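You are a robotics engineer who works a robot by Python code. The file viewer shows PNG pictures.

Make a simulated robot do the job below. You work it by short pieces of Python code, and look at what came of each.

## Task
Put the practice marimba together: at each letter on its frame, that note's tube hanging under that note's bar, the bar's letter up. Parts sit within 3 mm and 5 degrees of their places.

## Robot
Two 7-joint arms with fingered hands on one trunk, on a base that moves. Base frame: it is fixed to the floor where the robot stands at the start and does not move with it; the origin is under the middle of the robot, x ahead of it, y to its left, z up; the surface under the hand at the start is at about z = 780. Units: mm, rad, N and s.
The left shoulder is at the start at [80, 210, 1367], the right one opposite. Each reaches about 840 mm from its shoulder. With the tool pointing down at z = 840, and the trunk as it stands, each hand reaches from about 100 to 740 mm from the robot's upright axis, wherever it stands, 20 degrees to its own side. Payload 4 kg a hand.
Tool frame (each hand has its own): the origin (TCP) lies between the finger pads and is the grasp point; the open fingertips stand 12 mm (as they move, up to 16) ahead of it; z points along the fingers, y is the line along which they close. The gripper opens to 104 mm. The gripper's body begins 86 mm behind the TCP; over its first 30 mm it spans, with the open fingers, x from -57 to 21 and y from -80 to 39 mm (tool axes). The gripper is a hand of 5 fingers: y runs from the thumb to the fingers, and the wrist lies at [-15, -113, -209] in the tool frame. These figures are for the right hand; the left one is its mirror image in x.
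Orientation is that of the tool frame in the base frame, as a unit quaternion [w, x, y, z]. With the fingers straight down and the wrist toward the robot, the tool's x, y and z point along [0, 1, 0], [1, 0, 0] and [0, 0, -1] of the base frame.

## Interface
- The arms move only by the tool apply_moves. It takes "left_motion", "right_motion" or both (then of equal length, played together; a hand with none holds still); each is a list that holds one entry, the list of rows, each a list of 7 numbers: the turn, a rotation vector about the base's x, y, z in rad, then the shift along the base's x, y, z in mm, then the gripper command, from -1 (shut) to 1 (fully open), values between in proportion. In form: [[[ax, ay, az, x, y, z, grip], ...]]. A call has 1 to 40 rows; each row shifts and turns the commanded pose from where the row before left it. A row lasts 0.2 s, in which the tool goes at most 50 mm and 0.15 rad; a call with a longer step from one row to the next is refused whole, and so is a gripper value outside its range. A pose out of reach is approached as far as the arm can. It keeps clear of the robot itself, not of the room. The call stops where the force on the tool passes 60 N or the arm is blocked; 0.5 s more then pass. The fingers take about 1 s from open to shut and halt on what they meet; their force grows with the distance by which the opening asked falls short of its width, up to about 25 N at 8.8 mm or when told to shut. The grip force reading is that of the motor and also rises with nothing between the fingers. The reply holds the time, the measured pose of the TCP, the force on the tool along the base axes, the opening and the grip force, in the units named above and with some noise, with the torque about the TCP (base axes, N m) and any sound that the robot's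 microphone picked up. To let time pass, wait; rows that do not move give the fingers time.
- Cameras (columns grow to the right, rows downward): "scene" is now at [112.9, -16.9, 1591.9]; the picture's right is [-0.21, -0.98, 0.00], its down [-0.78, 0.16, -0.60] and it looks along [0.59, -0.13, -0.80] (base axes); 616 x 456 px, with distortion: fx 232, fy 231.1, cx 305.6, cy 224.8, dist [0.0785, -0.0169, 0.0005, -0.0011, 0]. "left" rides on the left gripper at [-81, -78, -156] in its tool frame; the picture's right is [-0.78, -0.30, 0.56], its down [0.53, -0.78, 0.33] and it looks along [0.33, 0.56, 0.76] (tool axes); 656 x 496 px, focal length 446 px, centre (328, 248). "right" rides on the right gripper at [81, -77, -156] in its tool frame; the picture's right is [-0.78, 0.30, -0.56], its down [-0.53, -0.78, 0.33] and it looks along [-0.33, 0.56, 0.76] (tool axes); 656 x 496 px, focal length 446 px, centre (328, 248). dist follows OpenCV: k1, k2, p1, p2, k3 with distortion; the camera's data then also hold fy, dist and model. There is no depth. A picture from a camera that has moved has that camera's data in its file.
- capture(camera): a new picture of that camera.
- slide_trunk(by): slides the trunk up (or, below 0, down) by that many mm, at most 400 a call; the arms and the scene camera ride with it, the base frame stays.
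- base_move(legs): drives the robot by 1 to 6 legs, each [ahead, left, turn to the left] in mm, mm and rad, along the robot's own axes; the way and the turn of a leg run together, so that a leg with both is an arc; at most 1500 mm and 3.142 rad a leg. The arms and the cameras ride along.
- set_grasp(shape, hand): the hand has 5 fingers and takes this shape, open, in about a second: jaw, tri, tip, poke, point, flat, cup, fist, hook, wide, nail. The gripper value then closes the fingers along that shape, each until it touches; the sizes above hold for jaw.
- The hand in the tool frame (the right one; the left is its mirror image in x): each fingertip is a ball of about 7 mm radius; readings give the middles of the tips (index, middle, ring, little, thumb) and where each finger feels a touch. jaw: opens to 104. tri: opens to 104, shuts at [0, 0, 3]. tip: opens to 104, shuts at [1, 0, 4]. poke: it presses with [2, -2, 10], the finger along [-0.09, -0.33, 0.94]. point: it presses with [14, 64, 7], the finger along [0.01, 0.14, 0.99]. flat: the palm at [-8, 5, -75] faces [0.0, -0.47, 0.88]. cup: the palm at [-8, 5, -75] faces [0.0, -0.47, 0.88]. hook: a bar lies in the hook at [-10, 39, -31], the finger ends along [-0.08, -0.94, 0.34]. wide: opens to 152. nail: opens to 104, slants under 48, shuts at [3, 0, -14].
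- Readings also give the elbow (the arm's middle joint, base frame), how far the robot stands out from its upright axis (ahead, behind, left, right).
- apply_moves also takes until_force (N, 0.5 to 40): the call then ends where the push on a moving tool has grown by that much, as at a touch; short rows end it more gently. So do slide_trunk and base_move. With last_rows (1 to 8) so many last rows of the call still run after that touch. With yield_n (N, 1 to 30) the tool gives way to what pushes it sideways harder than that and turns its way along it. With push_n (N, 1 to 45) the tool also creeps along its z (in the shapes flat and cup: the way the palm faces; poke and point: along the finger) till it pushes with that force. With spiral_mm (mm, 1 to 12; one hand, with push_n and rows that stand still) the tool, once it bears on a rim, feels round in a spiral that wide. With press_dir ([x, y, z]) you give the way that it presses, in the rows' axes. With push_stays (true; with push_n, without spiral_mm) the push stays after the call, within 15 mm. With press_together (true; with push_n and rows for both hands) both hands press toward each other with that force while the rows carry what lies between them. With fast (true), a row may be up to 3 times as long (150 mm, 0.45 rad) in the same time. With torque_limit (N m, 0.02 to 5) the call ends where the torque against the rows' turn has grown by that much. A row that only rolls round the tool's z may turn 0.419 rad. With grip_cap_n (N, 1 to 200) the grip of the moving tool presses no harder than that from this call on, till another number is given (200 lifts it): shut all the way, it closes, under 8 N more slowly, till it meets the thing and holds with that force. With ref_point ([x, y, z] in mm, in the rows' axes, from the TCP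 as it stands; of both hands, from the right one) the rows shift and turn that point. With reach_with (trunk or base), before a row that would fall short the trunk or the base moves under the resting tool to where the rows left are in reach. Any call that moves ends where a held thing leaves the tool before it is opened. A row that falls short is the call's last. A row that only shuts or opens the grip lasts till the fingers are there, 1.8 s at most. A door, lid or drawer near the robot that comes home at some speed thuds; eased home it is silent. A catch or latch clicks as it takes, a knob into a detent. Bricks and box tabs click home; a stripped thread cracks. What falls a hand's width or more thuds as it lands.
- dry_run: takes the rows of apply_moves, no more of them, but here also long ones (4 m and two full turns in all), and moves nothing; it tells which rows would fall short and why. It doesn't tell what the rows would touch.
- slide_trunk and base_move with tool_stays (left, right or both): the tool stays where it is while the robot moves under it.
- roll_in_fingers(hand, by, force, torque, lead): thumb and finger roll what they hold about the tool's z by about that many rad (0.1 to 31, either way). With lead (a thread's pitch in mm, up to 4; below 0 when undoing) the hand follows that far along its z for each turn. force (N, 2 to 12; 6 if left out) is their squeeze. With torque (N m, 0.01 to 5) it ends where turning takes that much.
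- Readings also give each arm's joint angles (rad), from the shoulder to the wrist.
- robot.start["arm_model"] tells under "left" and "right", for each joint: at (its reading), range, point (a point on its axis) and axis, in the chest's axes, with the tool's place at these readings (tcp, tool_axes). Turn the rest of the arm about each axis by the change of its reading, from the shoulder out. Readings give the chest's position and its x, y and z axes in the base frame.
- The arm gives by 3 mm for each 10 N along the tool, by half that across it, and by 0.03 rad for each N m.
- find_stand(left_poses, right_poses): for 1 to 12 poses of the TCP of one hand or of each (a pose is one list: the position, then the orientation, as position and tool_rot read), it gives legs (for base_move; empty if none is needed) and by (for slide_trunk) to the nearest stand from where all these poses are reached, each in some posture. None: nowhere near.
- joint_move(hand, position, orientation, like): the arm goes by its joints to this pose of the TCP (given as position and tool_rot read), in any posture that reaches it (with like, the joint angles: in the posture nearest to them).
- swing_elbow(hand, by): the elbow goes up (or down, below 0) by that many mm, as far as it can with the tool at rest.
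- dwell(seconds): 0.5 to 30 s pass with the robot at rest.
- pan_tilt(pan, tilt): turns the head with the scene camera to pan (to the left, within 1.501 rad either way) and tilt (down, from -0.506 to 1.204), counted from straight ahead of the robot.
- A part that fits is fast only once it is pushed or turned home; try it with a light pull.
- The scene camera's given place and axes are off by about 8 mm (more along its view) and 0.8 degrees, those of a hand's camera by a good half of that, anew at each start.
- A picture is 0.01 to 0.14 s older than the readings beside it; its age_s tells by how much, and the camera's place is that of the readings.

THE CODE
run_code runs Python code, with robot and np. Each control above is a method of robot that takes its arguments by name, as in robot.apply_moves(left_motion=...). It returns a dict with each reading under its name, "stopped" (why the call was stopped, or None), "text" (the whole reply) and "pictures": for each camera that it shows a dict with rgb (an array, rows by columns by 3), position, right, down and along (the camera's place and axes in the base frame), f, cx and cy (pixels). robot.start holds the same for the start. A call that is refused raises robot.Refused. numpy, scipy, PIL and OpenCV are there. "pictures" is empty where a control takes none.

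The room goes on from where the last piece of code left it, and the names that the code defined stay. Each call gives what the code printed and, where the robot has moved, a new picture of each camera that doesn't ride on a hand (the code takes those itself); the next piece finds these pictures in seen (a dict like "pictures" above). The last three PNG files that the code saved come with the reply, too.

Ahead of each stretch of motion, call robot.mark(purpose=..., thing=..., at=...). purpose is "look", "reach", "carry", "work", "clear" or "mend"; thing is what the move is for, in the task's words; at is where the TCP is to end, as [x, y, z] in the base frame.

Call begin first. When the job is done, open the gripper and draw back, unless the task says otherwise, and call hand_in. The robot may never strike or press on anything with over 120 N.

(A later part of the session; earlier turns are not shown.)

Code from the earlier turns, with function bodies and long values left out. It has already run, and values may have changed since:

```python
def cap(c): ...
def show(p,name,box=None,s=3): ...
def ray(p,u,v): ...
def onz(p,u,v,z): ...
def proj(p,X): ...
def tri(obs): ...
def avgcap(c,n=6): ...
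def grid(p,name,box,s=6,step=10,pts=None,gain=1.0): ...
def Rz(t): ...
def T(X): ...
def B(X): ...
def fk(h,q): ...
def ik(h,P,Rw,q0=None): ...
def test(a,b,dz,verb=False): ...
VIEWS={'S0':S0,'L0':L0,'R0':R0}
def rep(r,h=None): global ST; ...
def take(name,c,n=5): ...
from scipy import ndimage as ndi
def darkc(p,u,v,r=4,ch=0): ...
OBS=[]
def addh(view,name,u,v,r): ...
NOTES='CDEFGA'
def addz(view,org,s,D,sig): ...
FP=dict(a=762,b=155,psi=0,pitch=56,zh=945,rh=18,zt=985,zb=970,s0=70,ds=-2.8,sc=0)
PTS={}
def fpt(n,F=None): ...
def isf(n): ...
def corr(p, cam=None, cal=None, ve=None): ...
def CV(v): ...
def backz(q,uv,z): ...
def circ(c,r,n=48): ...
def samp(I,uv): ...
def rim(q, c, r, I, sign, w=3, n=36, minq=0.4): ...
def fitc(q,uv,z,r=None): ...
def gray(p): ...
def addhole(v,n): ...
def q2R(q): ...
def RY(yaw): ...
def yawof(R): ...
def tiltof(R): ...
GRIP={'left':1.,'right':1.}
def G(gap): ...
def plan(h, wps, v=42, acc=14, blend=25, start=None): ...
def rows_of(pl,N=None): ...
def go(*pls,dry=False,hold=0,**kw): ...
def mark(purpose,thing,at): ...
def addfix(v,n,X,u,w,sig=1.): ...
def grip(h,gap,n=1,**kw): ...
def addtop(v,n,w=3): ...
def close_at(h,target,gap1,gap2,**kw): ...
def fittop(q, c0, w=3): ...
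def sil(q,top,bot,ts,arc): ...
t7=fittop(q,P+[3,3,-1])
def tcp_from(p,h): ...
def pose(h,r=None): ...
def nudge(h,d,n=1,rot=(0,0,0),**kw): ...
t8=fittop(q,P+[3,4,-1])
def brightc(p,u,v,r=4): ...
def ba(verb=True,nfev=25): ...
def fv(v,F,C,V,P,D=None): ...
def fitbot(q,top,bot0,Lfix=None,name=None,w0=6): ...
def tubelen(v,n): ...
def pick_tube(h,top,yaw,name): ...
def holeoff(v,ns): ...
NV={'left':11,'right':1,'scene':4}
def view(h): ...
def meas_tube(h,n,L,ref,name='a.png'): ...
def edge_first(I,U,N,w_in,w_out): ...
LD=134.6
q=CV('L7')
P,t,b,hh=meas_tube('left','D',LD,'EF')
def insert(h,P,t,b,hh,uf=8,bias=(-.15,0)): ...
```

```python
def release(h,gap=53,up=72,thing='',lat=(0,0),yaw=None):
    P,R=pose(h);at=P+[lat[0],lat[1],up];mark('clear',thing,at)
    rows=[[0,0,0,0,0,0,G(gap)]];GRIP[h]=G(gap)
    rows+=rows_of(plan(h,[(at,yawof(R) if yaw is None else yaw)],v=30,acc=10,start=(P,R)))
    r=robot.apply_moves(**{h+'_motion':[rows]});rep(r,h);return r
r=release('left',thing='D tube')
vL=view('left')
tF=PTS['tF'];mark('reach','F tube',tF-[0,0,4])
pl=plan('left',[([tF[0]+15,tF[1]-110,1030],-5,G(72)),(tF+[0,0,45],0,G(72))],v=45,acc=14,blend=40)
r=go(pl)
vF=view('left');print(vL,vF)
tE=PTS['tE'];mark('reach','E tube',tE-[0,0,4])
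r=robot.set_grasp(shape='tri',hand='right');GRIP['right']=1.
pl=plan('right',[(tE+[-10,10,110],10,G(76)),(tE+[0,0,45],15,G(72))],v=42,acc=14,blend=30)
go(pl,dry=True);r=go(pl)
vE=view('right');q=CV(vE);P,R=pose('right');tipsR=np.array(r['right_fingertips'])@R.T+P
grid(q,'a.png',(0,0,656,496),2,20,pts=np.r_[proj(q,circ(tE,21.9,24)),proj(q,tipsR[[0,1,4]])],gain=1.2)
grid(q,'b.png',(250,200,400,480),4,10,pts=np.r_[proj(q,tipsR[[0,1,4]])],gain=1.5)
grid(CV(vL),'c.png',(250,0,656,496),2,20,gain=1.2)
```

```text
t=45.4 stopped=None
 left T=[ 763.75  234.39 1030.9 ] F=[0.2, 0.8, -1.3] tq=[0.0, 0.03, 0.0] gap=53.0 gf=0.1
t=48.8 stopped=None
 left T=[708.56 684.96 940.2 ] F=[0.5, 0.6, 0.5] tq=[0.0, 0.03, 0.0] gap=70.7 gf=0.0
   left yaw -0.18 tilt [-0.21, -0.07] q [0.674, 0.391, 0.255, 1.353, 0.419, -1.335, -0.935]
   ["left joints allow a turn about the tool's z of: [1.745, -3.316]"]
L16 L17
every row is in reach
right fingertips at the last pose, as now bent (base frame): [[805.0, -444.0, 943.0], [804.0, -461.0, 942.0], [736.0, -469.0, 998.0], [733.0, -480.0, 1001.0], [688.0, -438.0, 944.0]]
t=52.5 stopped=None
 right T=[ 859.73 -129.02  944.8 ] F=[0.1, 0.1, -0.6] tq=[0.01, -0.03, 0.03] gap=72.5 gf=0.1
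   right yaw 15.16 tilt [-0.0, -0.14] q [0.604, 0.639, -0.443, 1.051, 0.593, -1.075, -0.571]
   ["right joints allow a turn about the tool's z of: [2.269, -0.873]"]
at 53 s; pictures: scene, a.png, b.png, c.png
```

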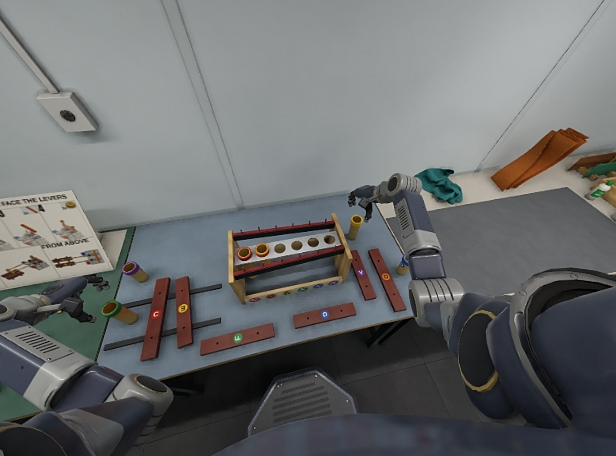

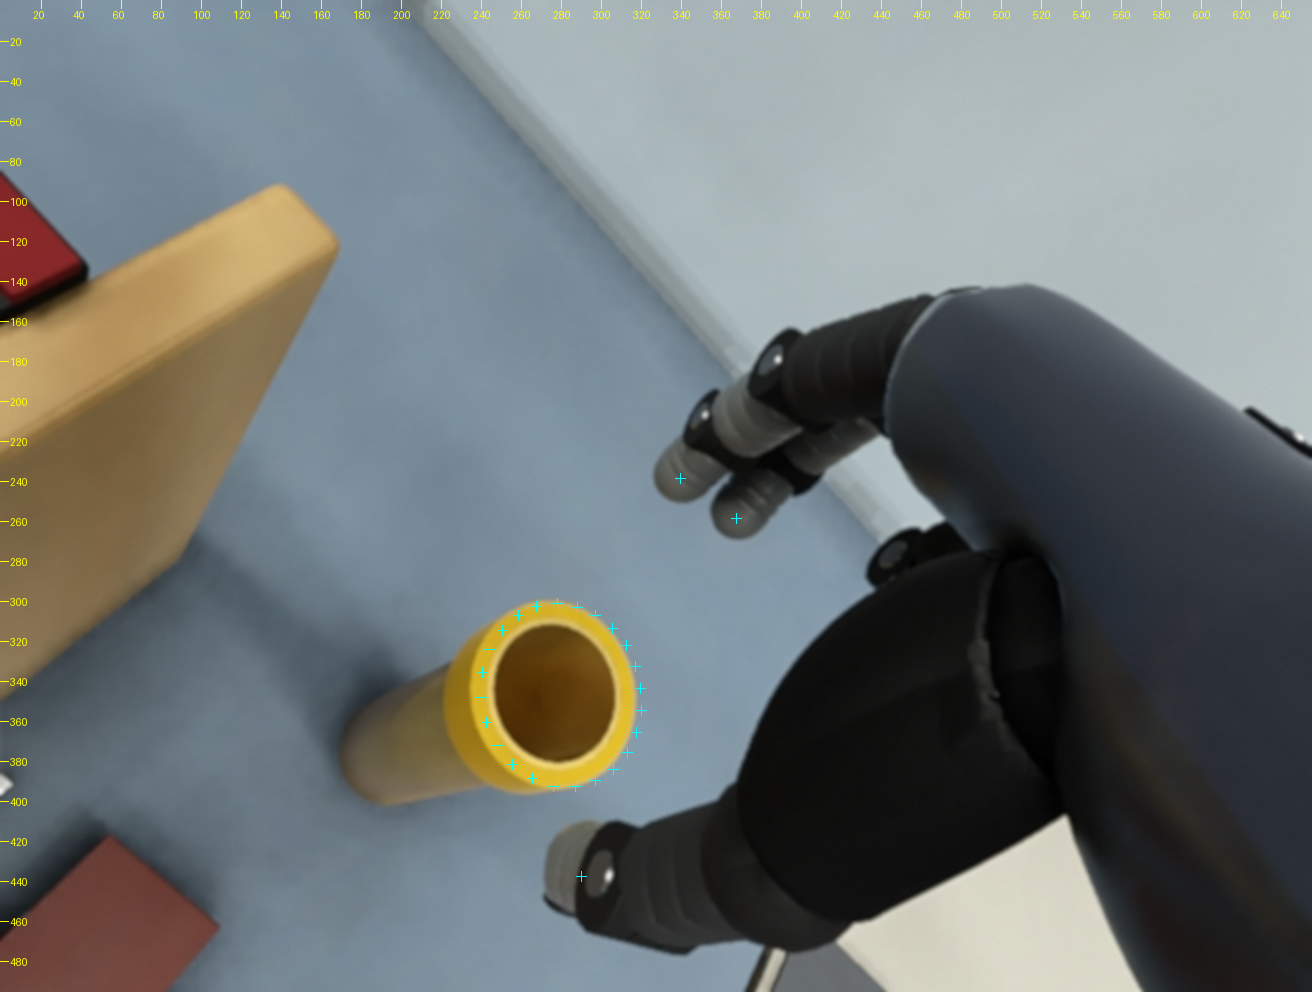

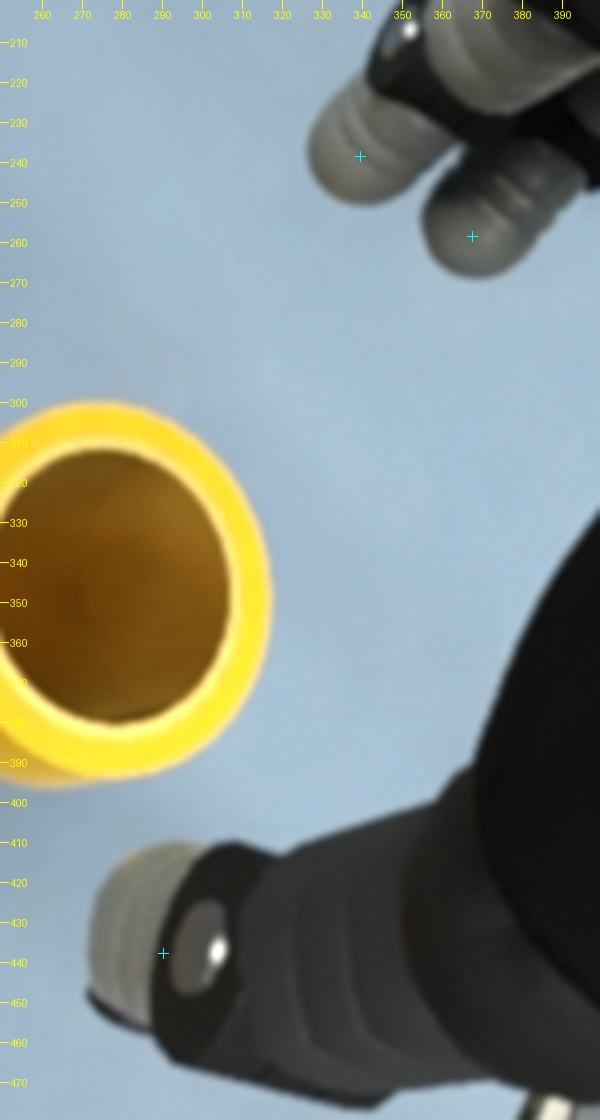

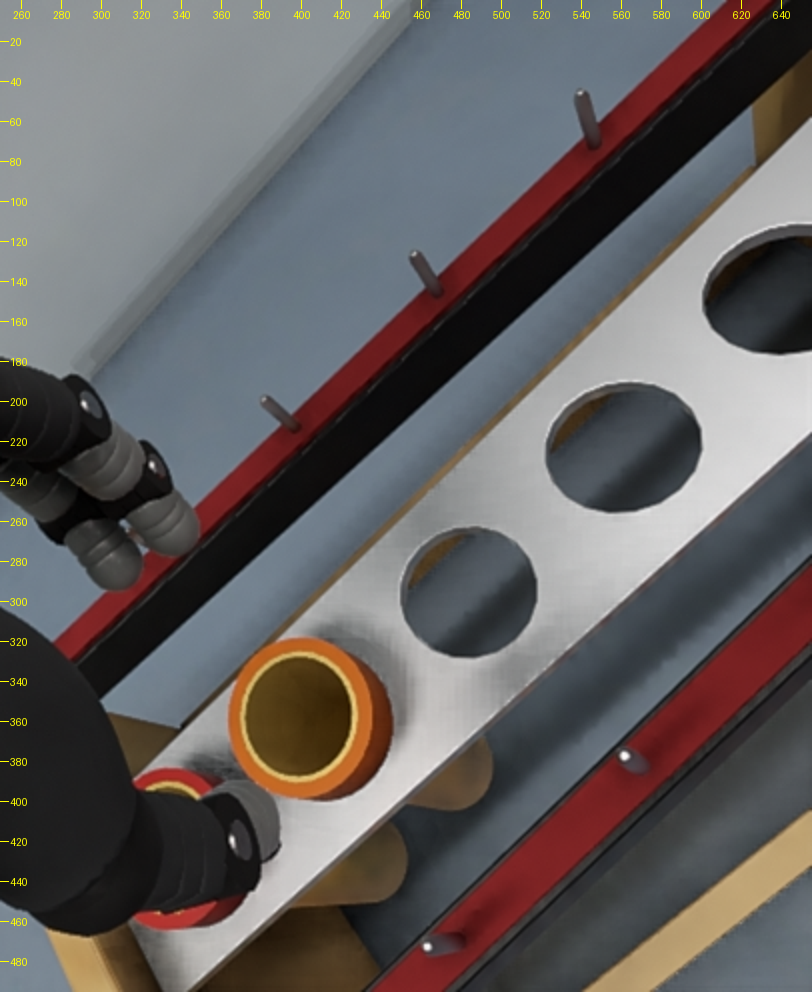

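```python
addfix(vE,'i',tipsR[0],250+364/4-.5,200+150/4-.5);addfix(vE,'m',tipsR[1],250+478/4-.5,200+222/4-.5)
addtop(vE,'tE');addz(vE,(0,0),2,dict(k4=(309,212)),1.5)
addtop(vF,'tF');addtop(vF,'tA')
for n in 'EFG': addhole(vL,n)
for v in('L13','L14','L15'):
    for n in 'EF': addhole(v,n)
PTS['tD2']=fpt('hD')+[0,-1,19];addtop(vL,'tD2')
take('S5','scene');q=CV('S5');grid(q,'b.png',(335,205,435,320),9,10,pts=proj(q,[PTS[k] for k in('tG','tE','Ah1','Ah2','Dh1','Dh2')]),gain=1.2)
ba()
for n in('tE','tF','tA','tG','tD2'): print(n,PTS[n])
tE=fittop(CV(vE),PTS['tE']);print(tE,pose('right')[0])
```

```text
R2 tE [ 858.27 -127.93   16.35] 0.04 20
L17 tF [707.33 679.38  16.16] 0.05 20
L17 tA [850.48 675.27  16.12] 0.03 20
L16 E [764.42 179.52  18.84] [764.91 180.62 945.15] 0.06 24
L16 F [764.34 123.52  18.81] [764.78 124.61 945.15] 0.07 24
L16 G [764.45  67.6   18.65] [764.66  68.59 945.15] 0.07 14
L13 E [765.27 180.02  18.78] [764.91 180.62 945.15] 0.08 22
L13 F [765.25 124.18  18.79] [764.78 124.61 945.15] 0.06 24
L14 E [764.71 179.58  18.84] [764.91 180.62 945.15] 0.09 23
L14 F [764.64 123.61  18.83] [764.78 124.61 945.15] 0.07 24
L15 E [765.49 179.78  18.95] [764.91 180.62 945.15] 0.06 24
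L15 F [765.42 123.62  18.92] [764.78 124.61 945.15] 0.06 24
L16 tD2 [764.3  235.28  16.08] 0.04 20
cost 115.5 1547
{'a': (764.71, 0.87), 'b': (152.88, 0.36), 'psi': (-0.0039, 0.0011), 'pitch': (56.0, 0.09), 'zh': (944.19, 1.28), 'rh': (18.81, 0.04), 'zt': (989.1, 1.25), 'zb': (970.0, 1.27), 's0': (69.77, 0.18), 'ds': (-3.04, 0.05), 'sc': (-0.0, 1.0), 'rt': (16.12, 0.06)}
scene [-1.9   8.49 -9.41  6.56  4.59 -1.41] [1.72 2.17 1.43 2.6  2.01 1.38]
left [-4.21  0.27 -3.75  0.96  3.89 -3.15] [0.62 0.55 1.32 1.48 1.69 1.13]
right [-2.45  3.06  7.42 -5.21 -0.05  2.78] [0.83 0.78 1.27 2.05 2.08 1.67]
[('L2', 'qtD', [-0.1, 2.2]), ('L2', 'qbD', [0.3, -1.9])]
tE [ 857.67 -128.11  900.61]
tF [707.45 680.67 893.94]
tA [850.13 676.08 869.61]
tG [ 670.13 -256.74  876.52]
tD2 [764.93 236.77 962.78]
[ 857.55 -128.03  900.85] [ 859.81 -128.52  943.03]
at 53 s; pictures: b.png
```

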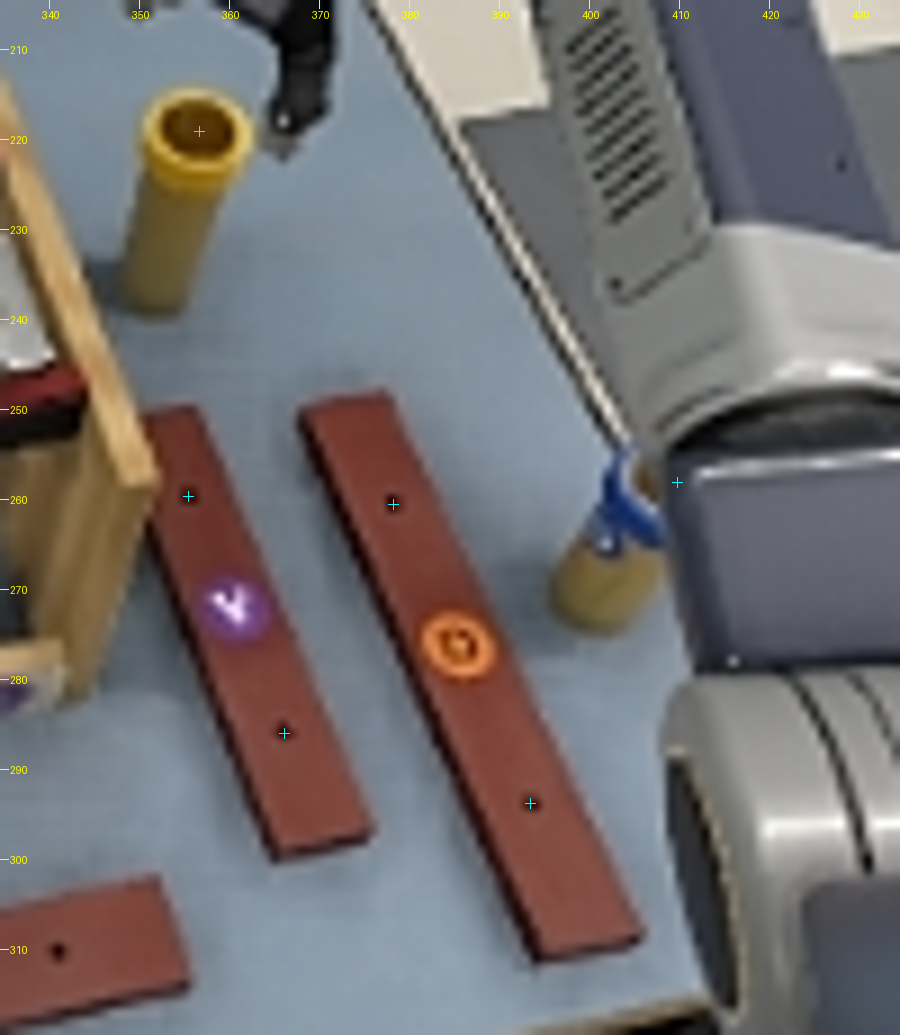

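```python
def holeoff(v,ns):
    q=CV(v);d=[]
    for n in ns:
        if n.islower():
            c=PTS['t'+n.upper()+'2'];uv=rim(q,c,FP['rt'],gray(q),1,2.5,n=36);x,e=fitc(q,uv,c[2])
        else:
            c=fpt('h'+n);uv=rim(q,c,FP['rh'],gray(q),1,n=36);x,e=fitc(q,uv,c[2])
        d.append(x[:2]-c[:2]);print('   ref',n,d[-1],round(x[2],2),round(e,2),len(uv))
    return np.r_[np.mean(d,0),0]
ZT=785.;LE=tE[2]-ZT
r=pick_tube('right',tE,15,'E tube')
assert r['right_grasp_force']>8
P,R=pose('right');h=fpt('hE');zc=990+18+LE-3
at=np.array([h[0]-1,h[1]+2,h[2]+12+LE-2.5])
mark('carry','E tube',[at[0],at[1],960])
pl=plan('right',[([P[0],P[1],zc-25],15),([800,-50,zc+5],15),([at[0],at[1],zc+5],15),(at,15)],v=42,acc=12,blend=22)
go(pl,dry=True);r=go(pl,hold=1);print(r['right_fingertips'])
P,t,b,hh=meas_tube('right','E',LE,'d')
q=CV('R%d'%NV['right']);grid(q,'b.png',(0,0,656,496),2,20,gain=1.2,pts=np.r_[proj(q,circ(hh,18.8,24)),proj(q,[fpt(k+n) for k in('pt','qt') for n in NOTES])])
```

```text
t=55.3 stopped=None
 right T=[ 857.12 -130.29  898.9 ] F=[-0.6, 0.0, 0.1] tq=[0.02, -0.02, -0.02] gap=34.8 gf=15.9
[[8.7, 27.2, 4.2], [-9.6, 24.7, 4.6], [-25.3, -7.3, -60.9], [-36.5, -6.6, -67.3], [-1.0, -24.5, 2.5]] [[8.4, 22.9, 4.6], [-7.4, 21.5, 3.9], None, None, [-0.7, -19.4, 2.8]]
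every row is in reach
right fingertips at the last pose, as now bent (base frame): [[805.0, -112.0, 1067.0], [800.0, -131.0, 1067.0], [767.0, -142.0, 1132.0], [765.0, -153.0, 1138.0], [753.0, -115.0, 1068.0]]
t=59.8 stopped=None
 right T=[ 764.58  185.07 1071.9 ] F=[0.2, 0.1, -1.4] tq=[0.0, 0.01, 0.0] gap=35.9 gf=14.7
   right yaw 14.57 tilt [-0.07, 0.4] q [0.099, 0.599, -0.731, 1.693, 0.154, -1.538, 0.442]
   ["right joints allow a turn about the tool's z of: [1.047, -3.316]"]
[[8.7, 27.2, 4.2], [-8.7, 25.2, 3.6], [-25.4, -4.6, -65.1], [-36.2, -4.6, -69.7], [-1.0, -24.5, 2.5]]
   ref d [0.21 0.58] 15.97 0.04 36
R3 TCP [ 763.39  185.37 1070.01] top [ 765.61  187.72 1072.51] bot [762.54 188.29 956.7 ] hole [765.02 181.46 944.19] bot-hole [-2.49  6.82 12.52] axis hit-hole [-2.82  6.88] tilt 1.5 rms 0.28
at 60 s; pictures: scene, a.png, b.png
```

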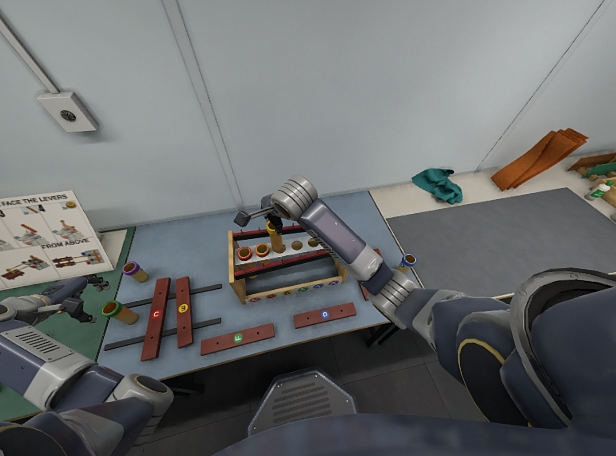

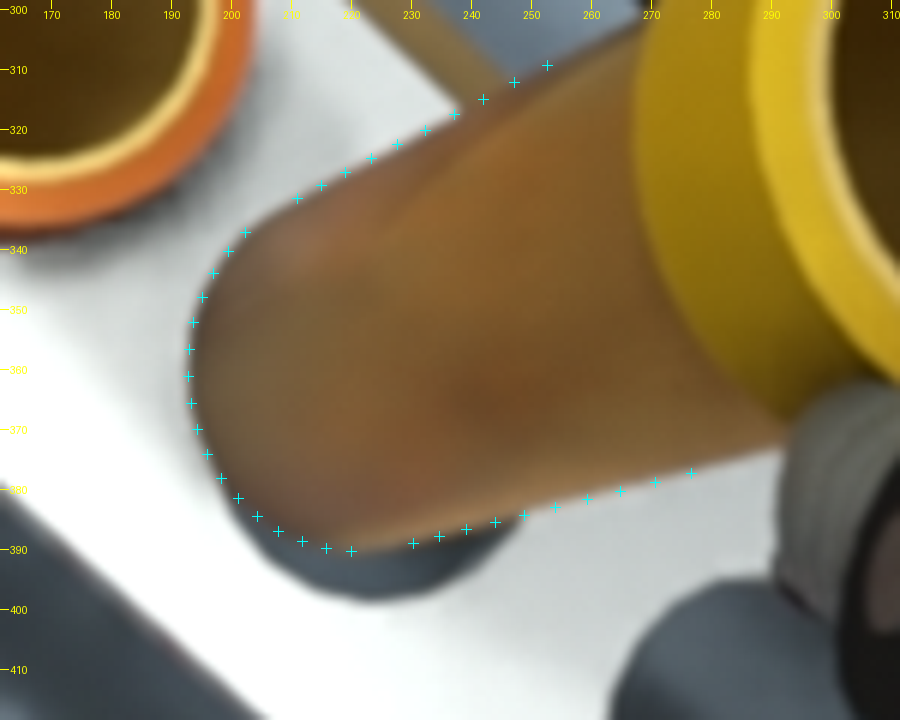

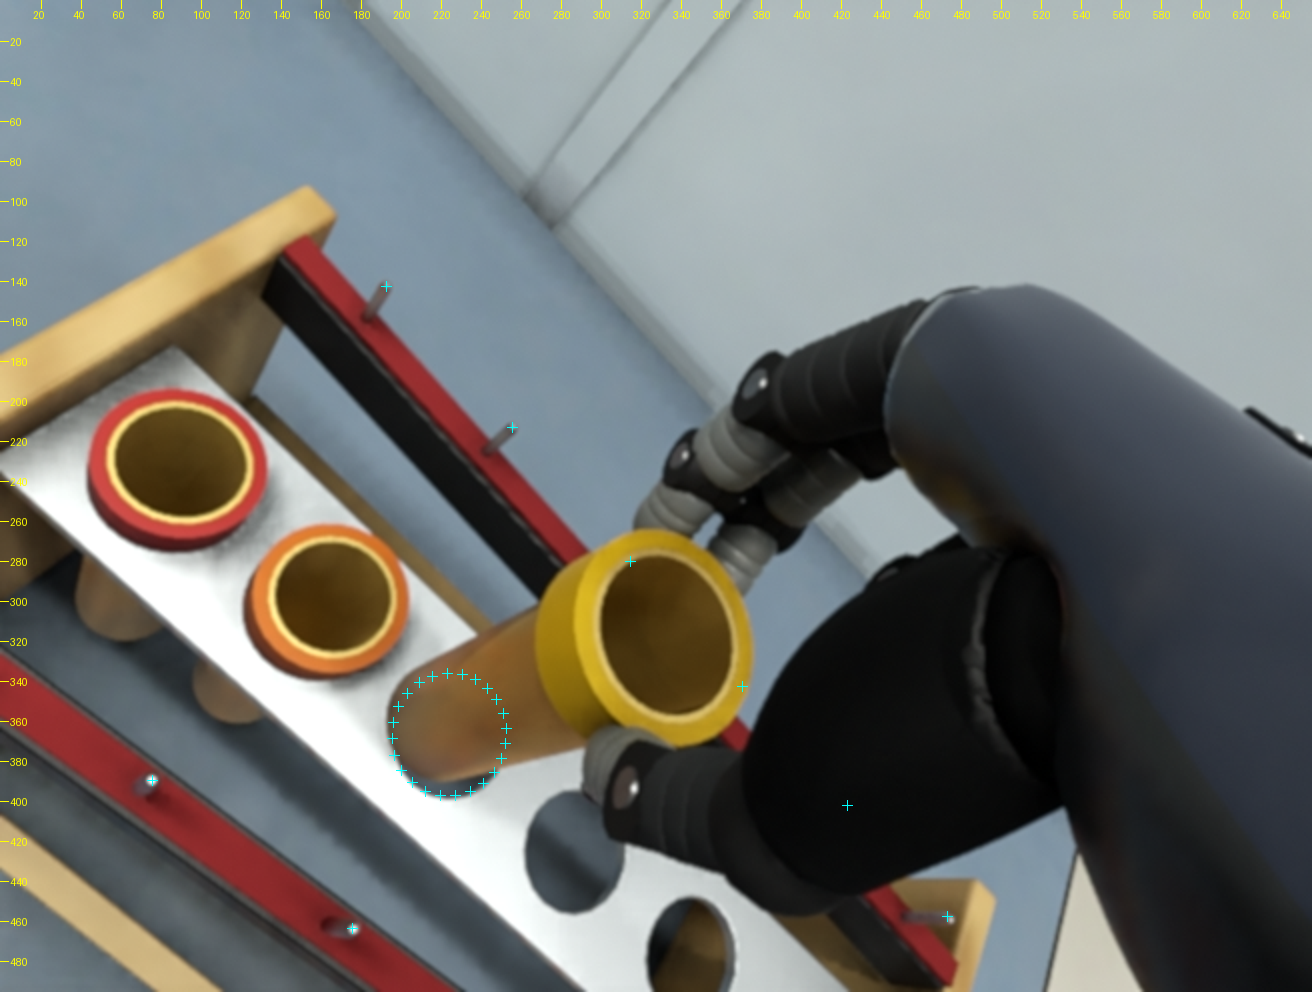

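```python
v='R3'
for n in 'FG': addhole(v,n)
addtop(v,'tC2');addtop(v,'tD2')
def addpins(v,names,sig=.7):
    q=CV(v)
    for n in names:
        u=proj(q,fpt(n))[0];c=brightc(q,*u,4.5)
        if c is None: continue
        OBS[:]=[o for o in OBS if o[:2]!=(v,n)];OBS.append((v,n,c[0],c[1],sig));print(v,n,np.round(np.array(c[:2])-u,1),round(c[2]),end='; ')
addpins(v,['ptD','ptE','qtA'])
ba()
P,t,b,hh=meas_tube('right','E',LE,'FGd')
```

```text
R3 F [764.39 124.61  18.63] [764.6  124.88 944.19] 0.08 18
R3 G [764.24  68.34  18.37] [764.38  68.88 944.19] 0.08 16
R3 tC2 [763.93 291.93  15.97] 0.04 20
R3 tD2 [765.17 237.35  15.97] 0.04 20
R3 ptD [-0.1  0. ] 220; R3 ptE [0.5 0.5] 202; R3 qtA [1.7 1.4] 147; cost 129.5 1633
{'a': (764.64, 0.86), 'b': (152.86, 0.35), 'psi': (-0.004, 0.001), 'pitch': (56.02, 0.08), 'zh': (944.31, 1.24), 'rh': (18.79, 0.03), 'zt': (989.3, 1.22), 'zb': (970.12, 1.24), 's0': (69.76, 0.17), 'ds': (-3.04, 0.05), 'sc': (0.0, 1.0), 'rt': (16.15, 0.05)}
scene [-1.88  8.39 -9.35  6.46  4.58 -1.48] [1.68 2.16 1.42 2.59 1.97 1.36]
left [-4.61  0.32 -3.68  1.18  5.25 -3.14] [0.6  0.55 1.29 1.46 1.63 1.09]
right [-2.41  3.49  7.64 -3.65 -0.52  2.4 ] [0.75 0.68 1.23 1.76 1.83 1.39]
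[('L2', 'qtD', [-0.1, 2.2]), ('L2', 'qbD', [0.3, -1.8]), ('R3', 'hG', 'edge rms', 0.66)]
   ref F [-0.09 -0.08] 18.59 0.11 28
   ref G [ 0.08 -0.15] 18.31 0.06 23
   ref d [ 0.08 -0.05] 16.1 0.04 36
R4 TCP [ 763.39  185.37 1070.01] top [ 765.82  187.5  1072.01] bot [762.75 188.18 956.2 ] hole [764.78 180.78 944.31] bot-hole [-2.03  7.41 11.89] axis hit-hole [-2.35  7.48] tilt 1.6 rms 0.3
at 60 s; pictures: a.png
```

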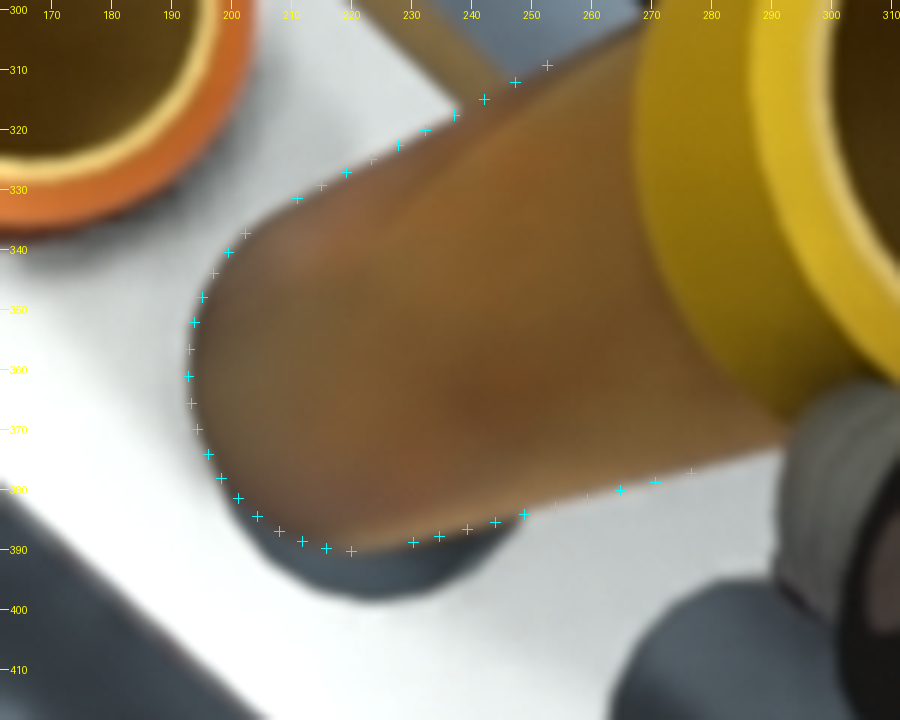

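```python
r=nudge('right',[1.8,-6.6,-8],3)
P,t,b,hh=meas_tube('right','E',LE,'Fd')
```

```text
t=60.7 stopped=None
 right T=[ 765.38  177.52 1063.4 ] F=[0.0, 0.3, 0.4] tq=[0.02, -0.03, 0.01] gap=35.9 gf=14.6
   ref F [ 0.76 -0.63] 18.62 0.09 28
   ref d [ 0.92 -0.69] 16.1 0.04 36
R5 TCP [ 765.7   176.46 1061.9 ] top [ 768.09  178.62 1063.96] bot [765.33 179.65 948.15] hole [765.6  180.21 944.31] bot-hole [-0.26 -0.56  3.84] axis hit-hole [-0.35 -0.53] tilt 1.5 rms 0.29
at 61 s; pictures: scene, a.png
```

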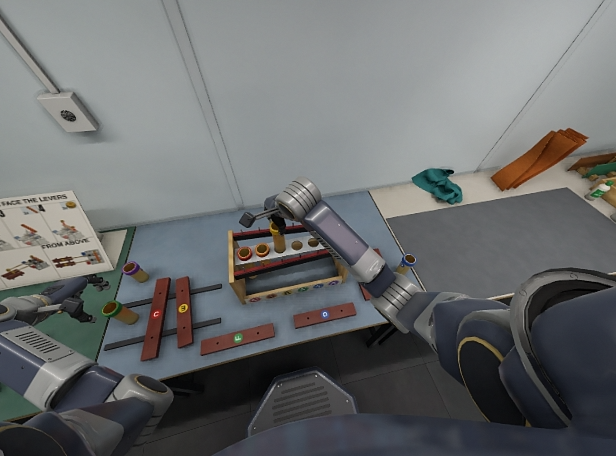

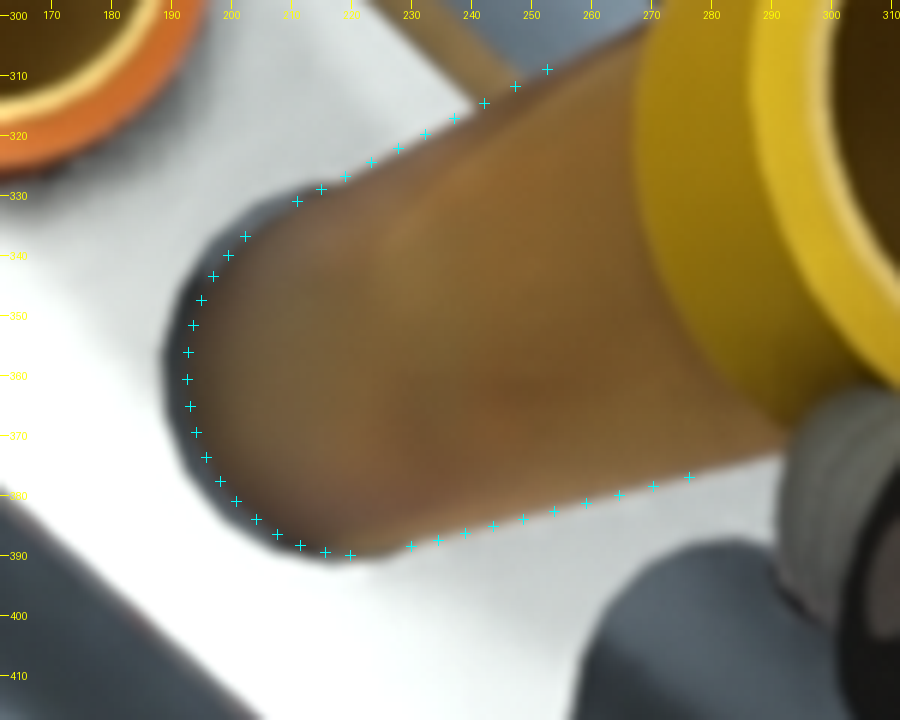

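```python
r=insert('right',P,t,b,hh,bias=(0,0))
```

```text
t=65.6 stopped=None
 right T=[763.85 178.62 959.8 ] F=[0.6, -0.9, 3.0] tq=[-0.02, -0.07, 0.01] gap=36.2 gf=14.0
   right yaw 14.62 tilt [-0.02, 0.16] q [0.178, 0.391, -0.801, 1.52, 0.044, -1.19, 0.401]
   ["right joints allow a turn about the tool's z of: [2.443, -2.443]"]
R6 TCP [763.59 178.59 957.45] top [764.66 181.66 960.8 ] top-hole [-0.93  1.45 16.49]
at 66 s; pictures: scene, a.png
```

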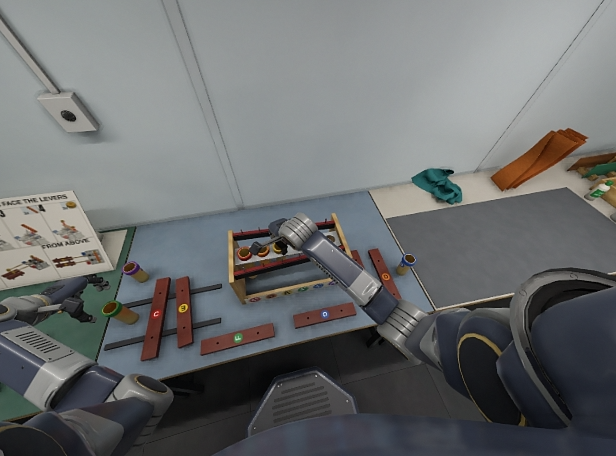

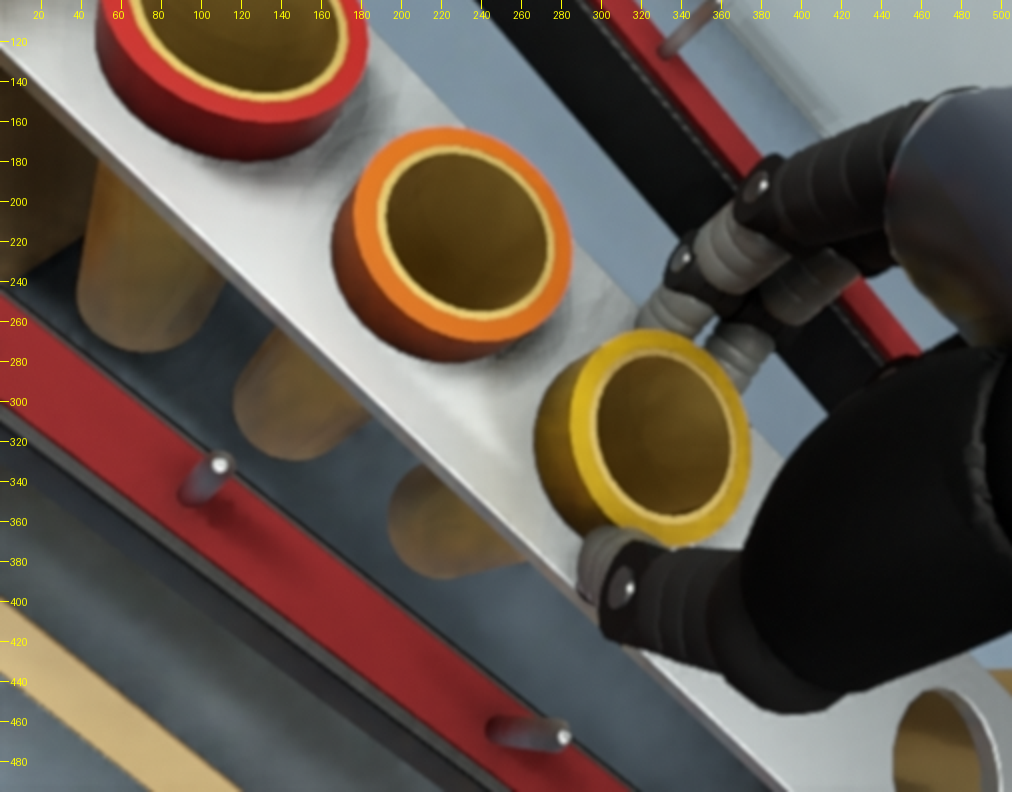

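```python
r=release('right',thing='E tube')
vR=view('right')
tG=PTS['tG'];mark('reach','G tube',tG-[0,0,4])
pl=plan('right',[([tG[0]+20,tG[1]+110,1030],5,G(72)),(tG+[0,0,45],0,G(72))],v=45,acc=14,blend=40)
go(pl,dry=True);r=go(pl)
vG=view('right');q=CV(vG);print(vR,vG)
grid(q,'a.png',(0,0,656,496),2,20,pts=np.r_[proj(q,circ(tG,21.9,24)),proj(q,[PTS[k] for k in('Ah1','Ah2','Dh1','Dh2')])],gain=1.2)
grid(CV(vR),'b.png',(0,0,656,496),2,20,gain=1.2)
```

```text
t=68.1 stopped=None
 right T=[ 762.44  178.37 1031.6 ] F=[-0.4, -0.4, 0.1] tq=[-0.02, 0.01, -0.02] gap=53.5 gf=0.0
every row is in reach
right fingertips at the last pose, as now bent (base frame): [[560.0, -495.0, 918.0], [554.0, -510.0, 918.0], [509.0, -511.0, 976.0], [503.0, -522.0, 983.0], [493.0, -477.0, 918.0]]
t=72.1 stopped=None
 right T=[ 672.8  -256.04  919.4 ] F=[0.4, 0.5, -0.4] tq=[0.02, 0.04, 0.04] gap=72.2 gf=0.0
   right yaw 0.41 tilt [0.19, -0.24] q [1.056, 0.244, -0.255, 1.459, 0.548, -1.257, -0.866]
   ["right joints allow a turn about the tool's z of: [3.665, -2.443]"]
R7 R8
at 72 s; pictures: scene, a.png, b.png
```

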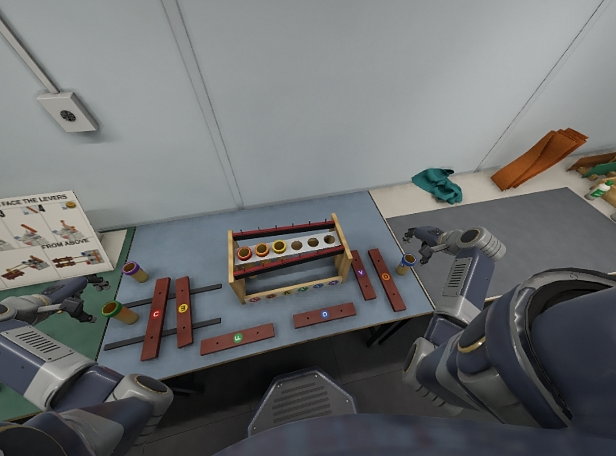

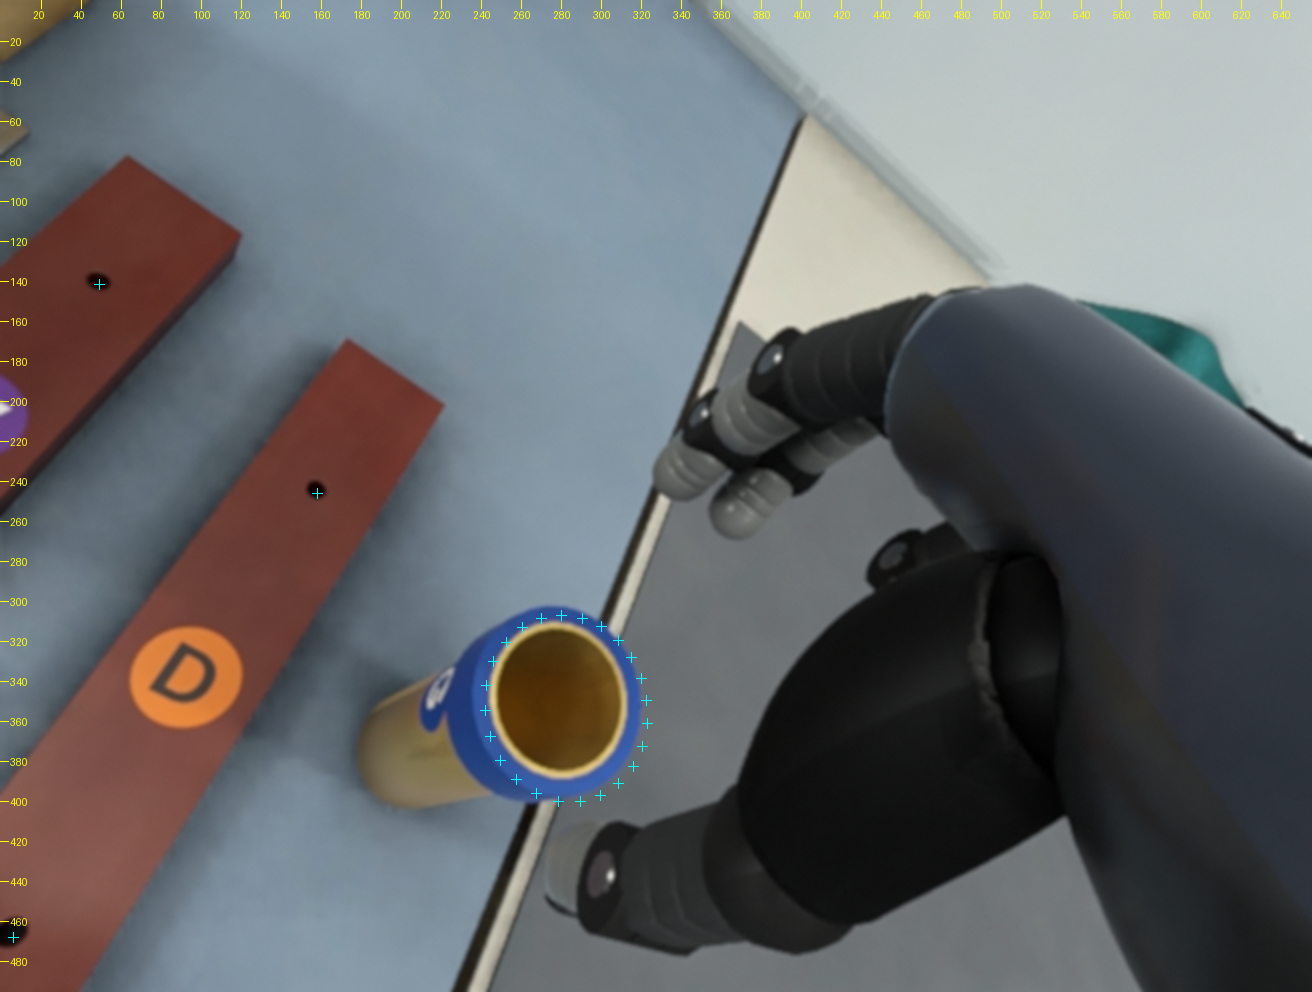

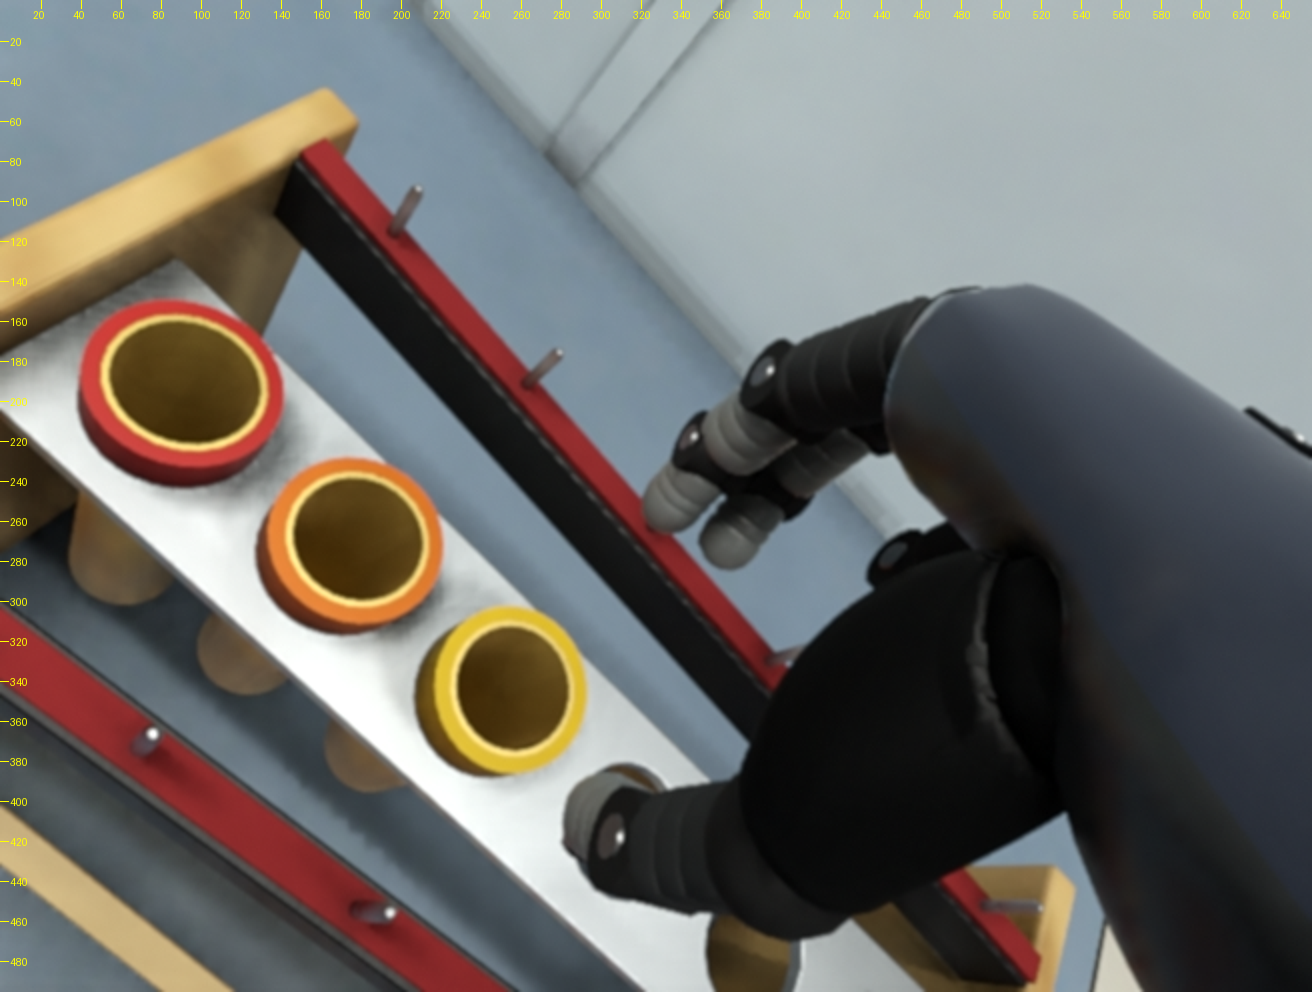

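```python
addtop(vG,'tG',4);addh(vG,'Ah1',49,140,8);addh(vG,'Dh1',158,244,8)
PTS['tE2']=fpt('hE')+[0,0,18.5]
for n in('tC2','tD2','tE2'): addtop(vR,n)
addtop('R6','tD2');addpins('R6',['ptD','ptE']);addpins(vR,['ptD','ptE','qtC','qtD']);addhole('R5','F');addtop('R5','tD2');addtop('R5','tC2')
addpins('L9',['ptC','ptD','qtD']);addpins('L10',['ptC','ptD','qtD','qtE','qtF']);addpins('L15',['ptD','ptE','qtE']);addpins('L16',['ptD','ptE','qtE','qtF','qtG'])
ba()
for n in('tG','tC2','tD2','tE2','Ah1','Ah2','Dh1','Dh2','Gh1','Gh2'): print(n,PTS[n])
def toolplane(v,u,w,x):
    q=CV(v);P,R=tcp_from(VIEWS[v],q['cam']);o,d=ray(q,u,w);o=R.T@(o-P);d=R.T@d;return o+d*(x-o[0])/d[0]
for nm,(u,w,x) in dict(DIP=(341.5,228.5,16),PIP=(378.5,192.5,17),DIPback=(349,213,13),PIPback=(387,177,14),thumbIP=(311,395,8),thumbback=(305,424,3)).items(): print(nm,toolplane('R6',u,w,x))
q=CV('R6');print('rail',backz(q,[[60,290],[200,390],[40,345],[160,440]],FP['zb'])[0])
grid(q,'a.png',(0,160,460,496),3,20,gain=1.3)
```

```text
R8 tG [ 670.76 -253.71   16.56] 0.01 20
R7 tC2 [764.63 291.57  16.1 ] 0.05 20
R7 tD2 [765.99 236.81  16.09] 0.04 20
R7 tE2 [764.52 181.8   15.91] 0.04 20
R6 tD2 [765.6  237.03  16.16] 0.01 20
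R6 ptD [1.1 1.5] 197; R6 ptE [1.1 1.4] 184; R7 ptD [1.8 0.5] 221; R7 ptE [1.8 0.7] 196; R7 qtC [1.4 0.1] 148; R7 qtD [1.5 0.2] 142; R5 F [765.29 124.21  18.63] [764.53 124.85 944.31] 0.07 19
R5 tD2 [766.75 236.66  16.09] 0.05 20
R5 tC2 [765.39 291.54  16.1 ] 0.04 20
L9 ptC [0.1 0.8] 188; L9 ptD [ 0.4 -0.2] 193; L9 qtD [-1.  -0.4] 169; L10 ptC [-0.4  0.4] 194; L10 ptD [-0.3  0.3] 209; L10 qtD [-0.3 -0.2] 155; L10 qtE [-0.5 -0.2] 160; L10 qtF [-0.2 -0.6] 167; L15 ptD [-0.4  0.6] 190; L15 ptE [-0.1  0.2] 188; L15 qtE [-0.5 -0.7] 172; L16 ptD [-0.5  0.2] 203; L16 ptE [-0.4 -0.1] 207; L16 qtE [-0.2 -0.3] 124; L16 qtF [-0.1 -0.3] 145; L16 qtG [-0.2 -0.5] 159; cost 142.1 1867
{'a': (764.43, 0.83), 'b': (152.88, 0.33), 'psi': (-0.004, 0.0009), 'pitch': (55.97, 0.07), 'zh': (944.7, 1.17), 'rh': (18.77, 0.03), 'zt': (989.88, 1.14), 'zb': (970.53, 1.17), 's0': (69.74, 0.14), 'ds': (-3.05, 0.04), 'sc': (-0.0, 1.0), 'rt': (16.13, 0.04)}
scene [-1.63  8.06 -9.    6.14  4.21 -1.68] [1.62 2.12 1.38 2.55 1.89 1.32]
left [-4.62  0.22 -3.86  0.93  5.42 -3.13] [0.51 0.49 1.23 1.25 1.22 0.98]
right [-2.59  3.47  7.26 -3.84 -0.41  2.18] [0.62 0.55 1.19 1.42 1.53 1.13]
[('L2', 'qtD', [-0.1, 1.8]), ('L2', 'qbD', [0.3, -1.8]), ('R3', 'hG', 'edge rms', 0.66)]
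tG [ 668.02 -252.08  881.87]
tC2 [764.36 292.17 960.85]
tD2 [765.68 237.29 960.73]
tE2 [765.5  181.53 959.94]
Ah1 [ 742.91 -100.57  795.86]
Ah2 [ 634.41 -100.13  795.86]
Dh1 [ 721.22 -184.14  795.87]
Dh2 [ 588.23 -182.41  795.87]
Gh1 [573.22 128.96 795.87]
Gh2 [572.35  14.33 795.87]
DIP [ 16.    35.47 -10.77]
PIP [ 17.    42.15 -33.74]
DIPback [13.   49.1  -6.04]
PIPback [ 14.    55.17 -31.03]
thumbIP [  8.   -34.18 -16.18]
thumbback [  3.   -41.58  -9.25]
rail [[702.6  254.32 970.53]
 [707.34 207.26 970.53]
 [689.73 246.83 970.53]
 [690.8  207.18 970.53]]
at 72 s; pictures: a.png
```

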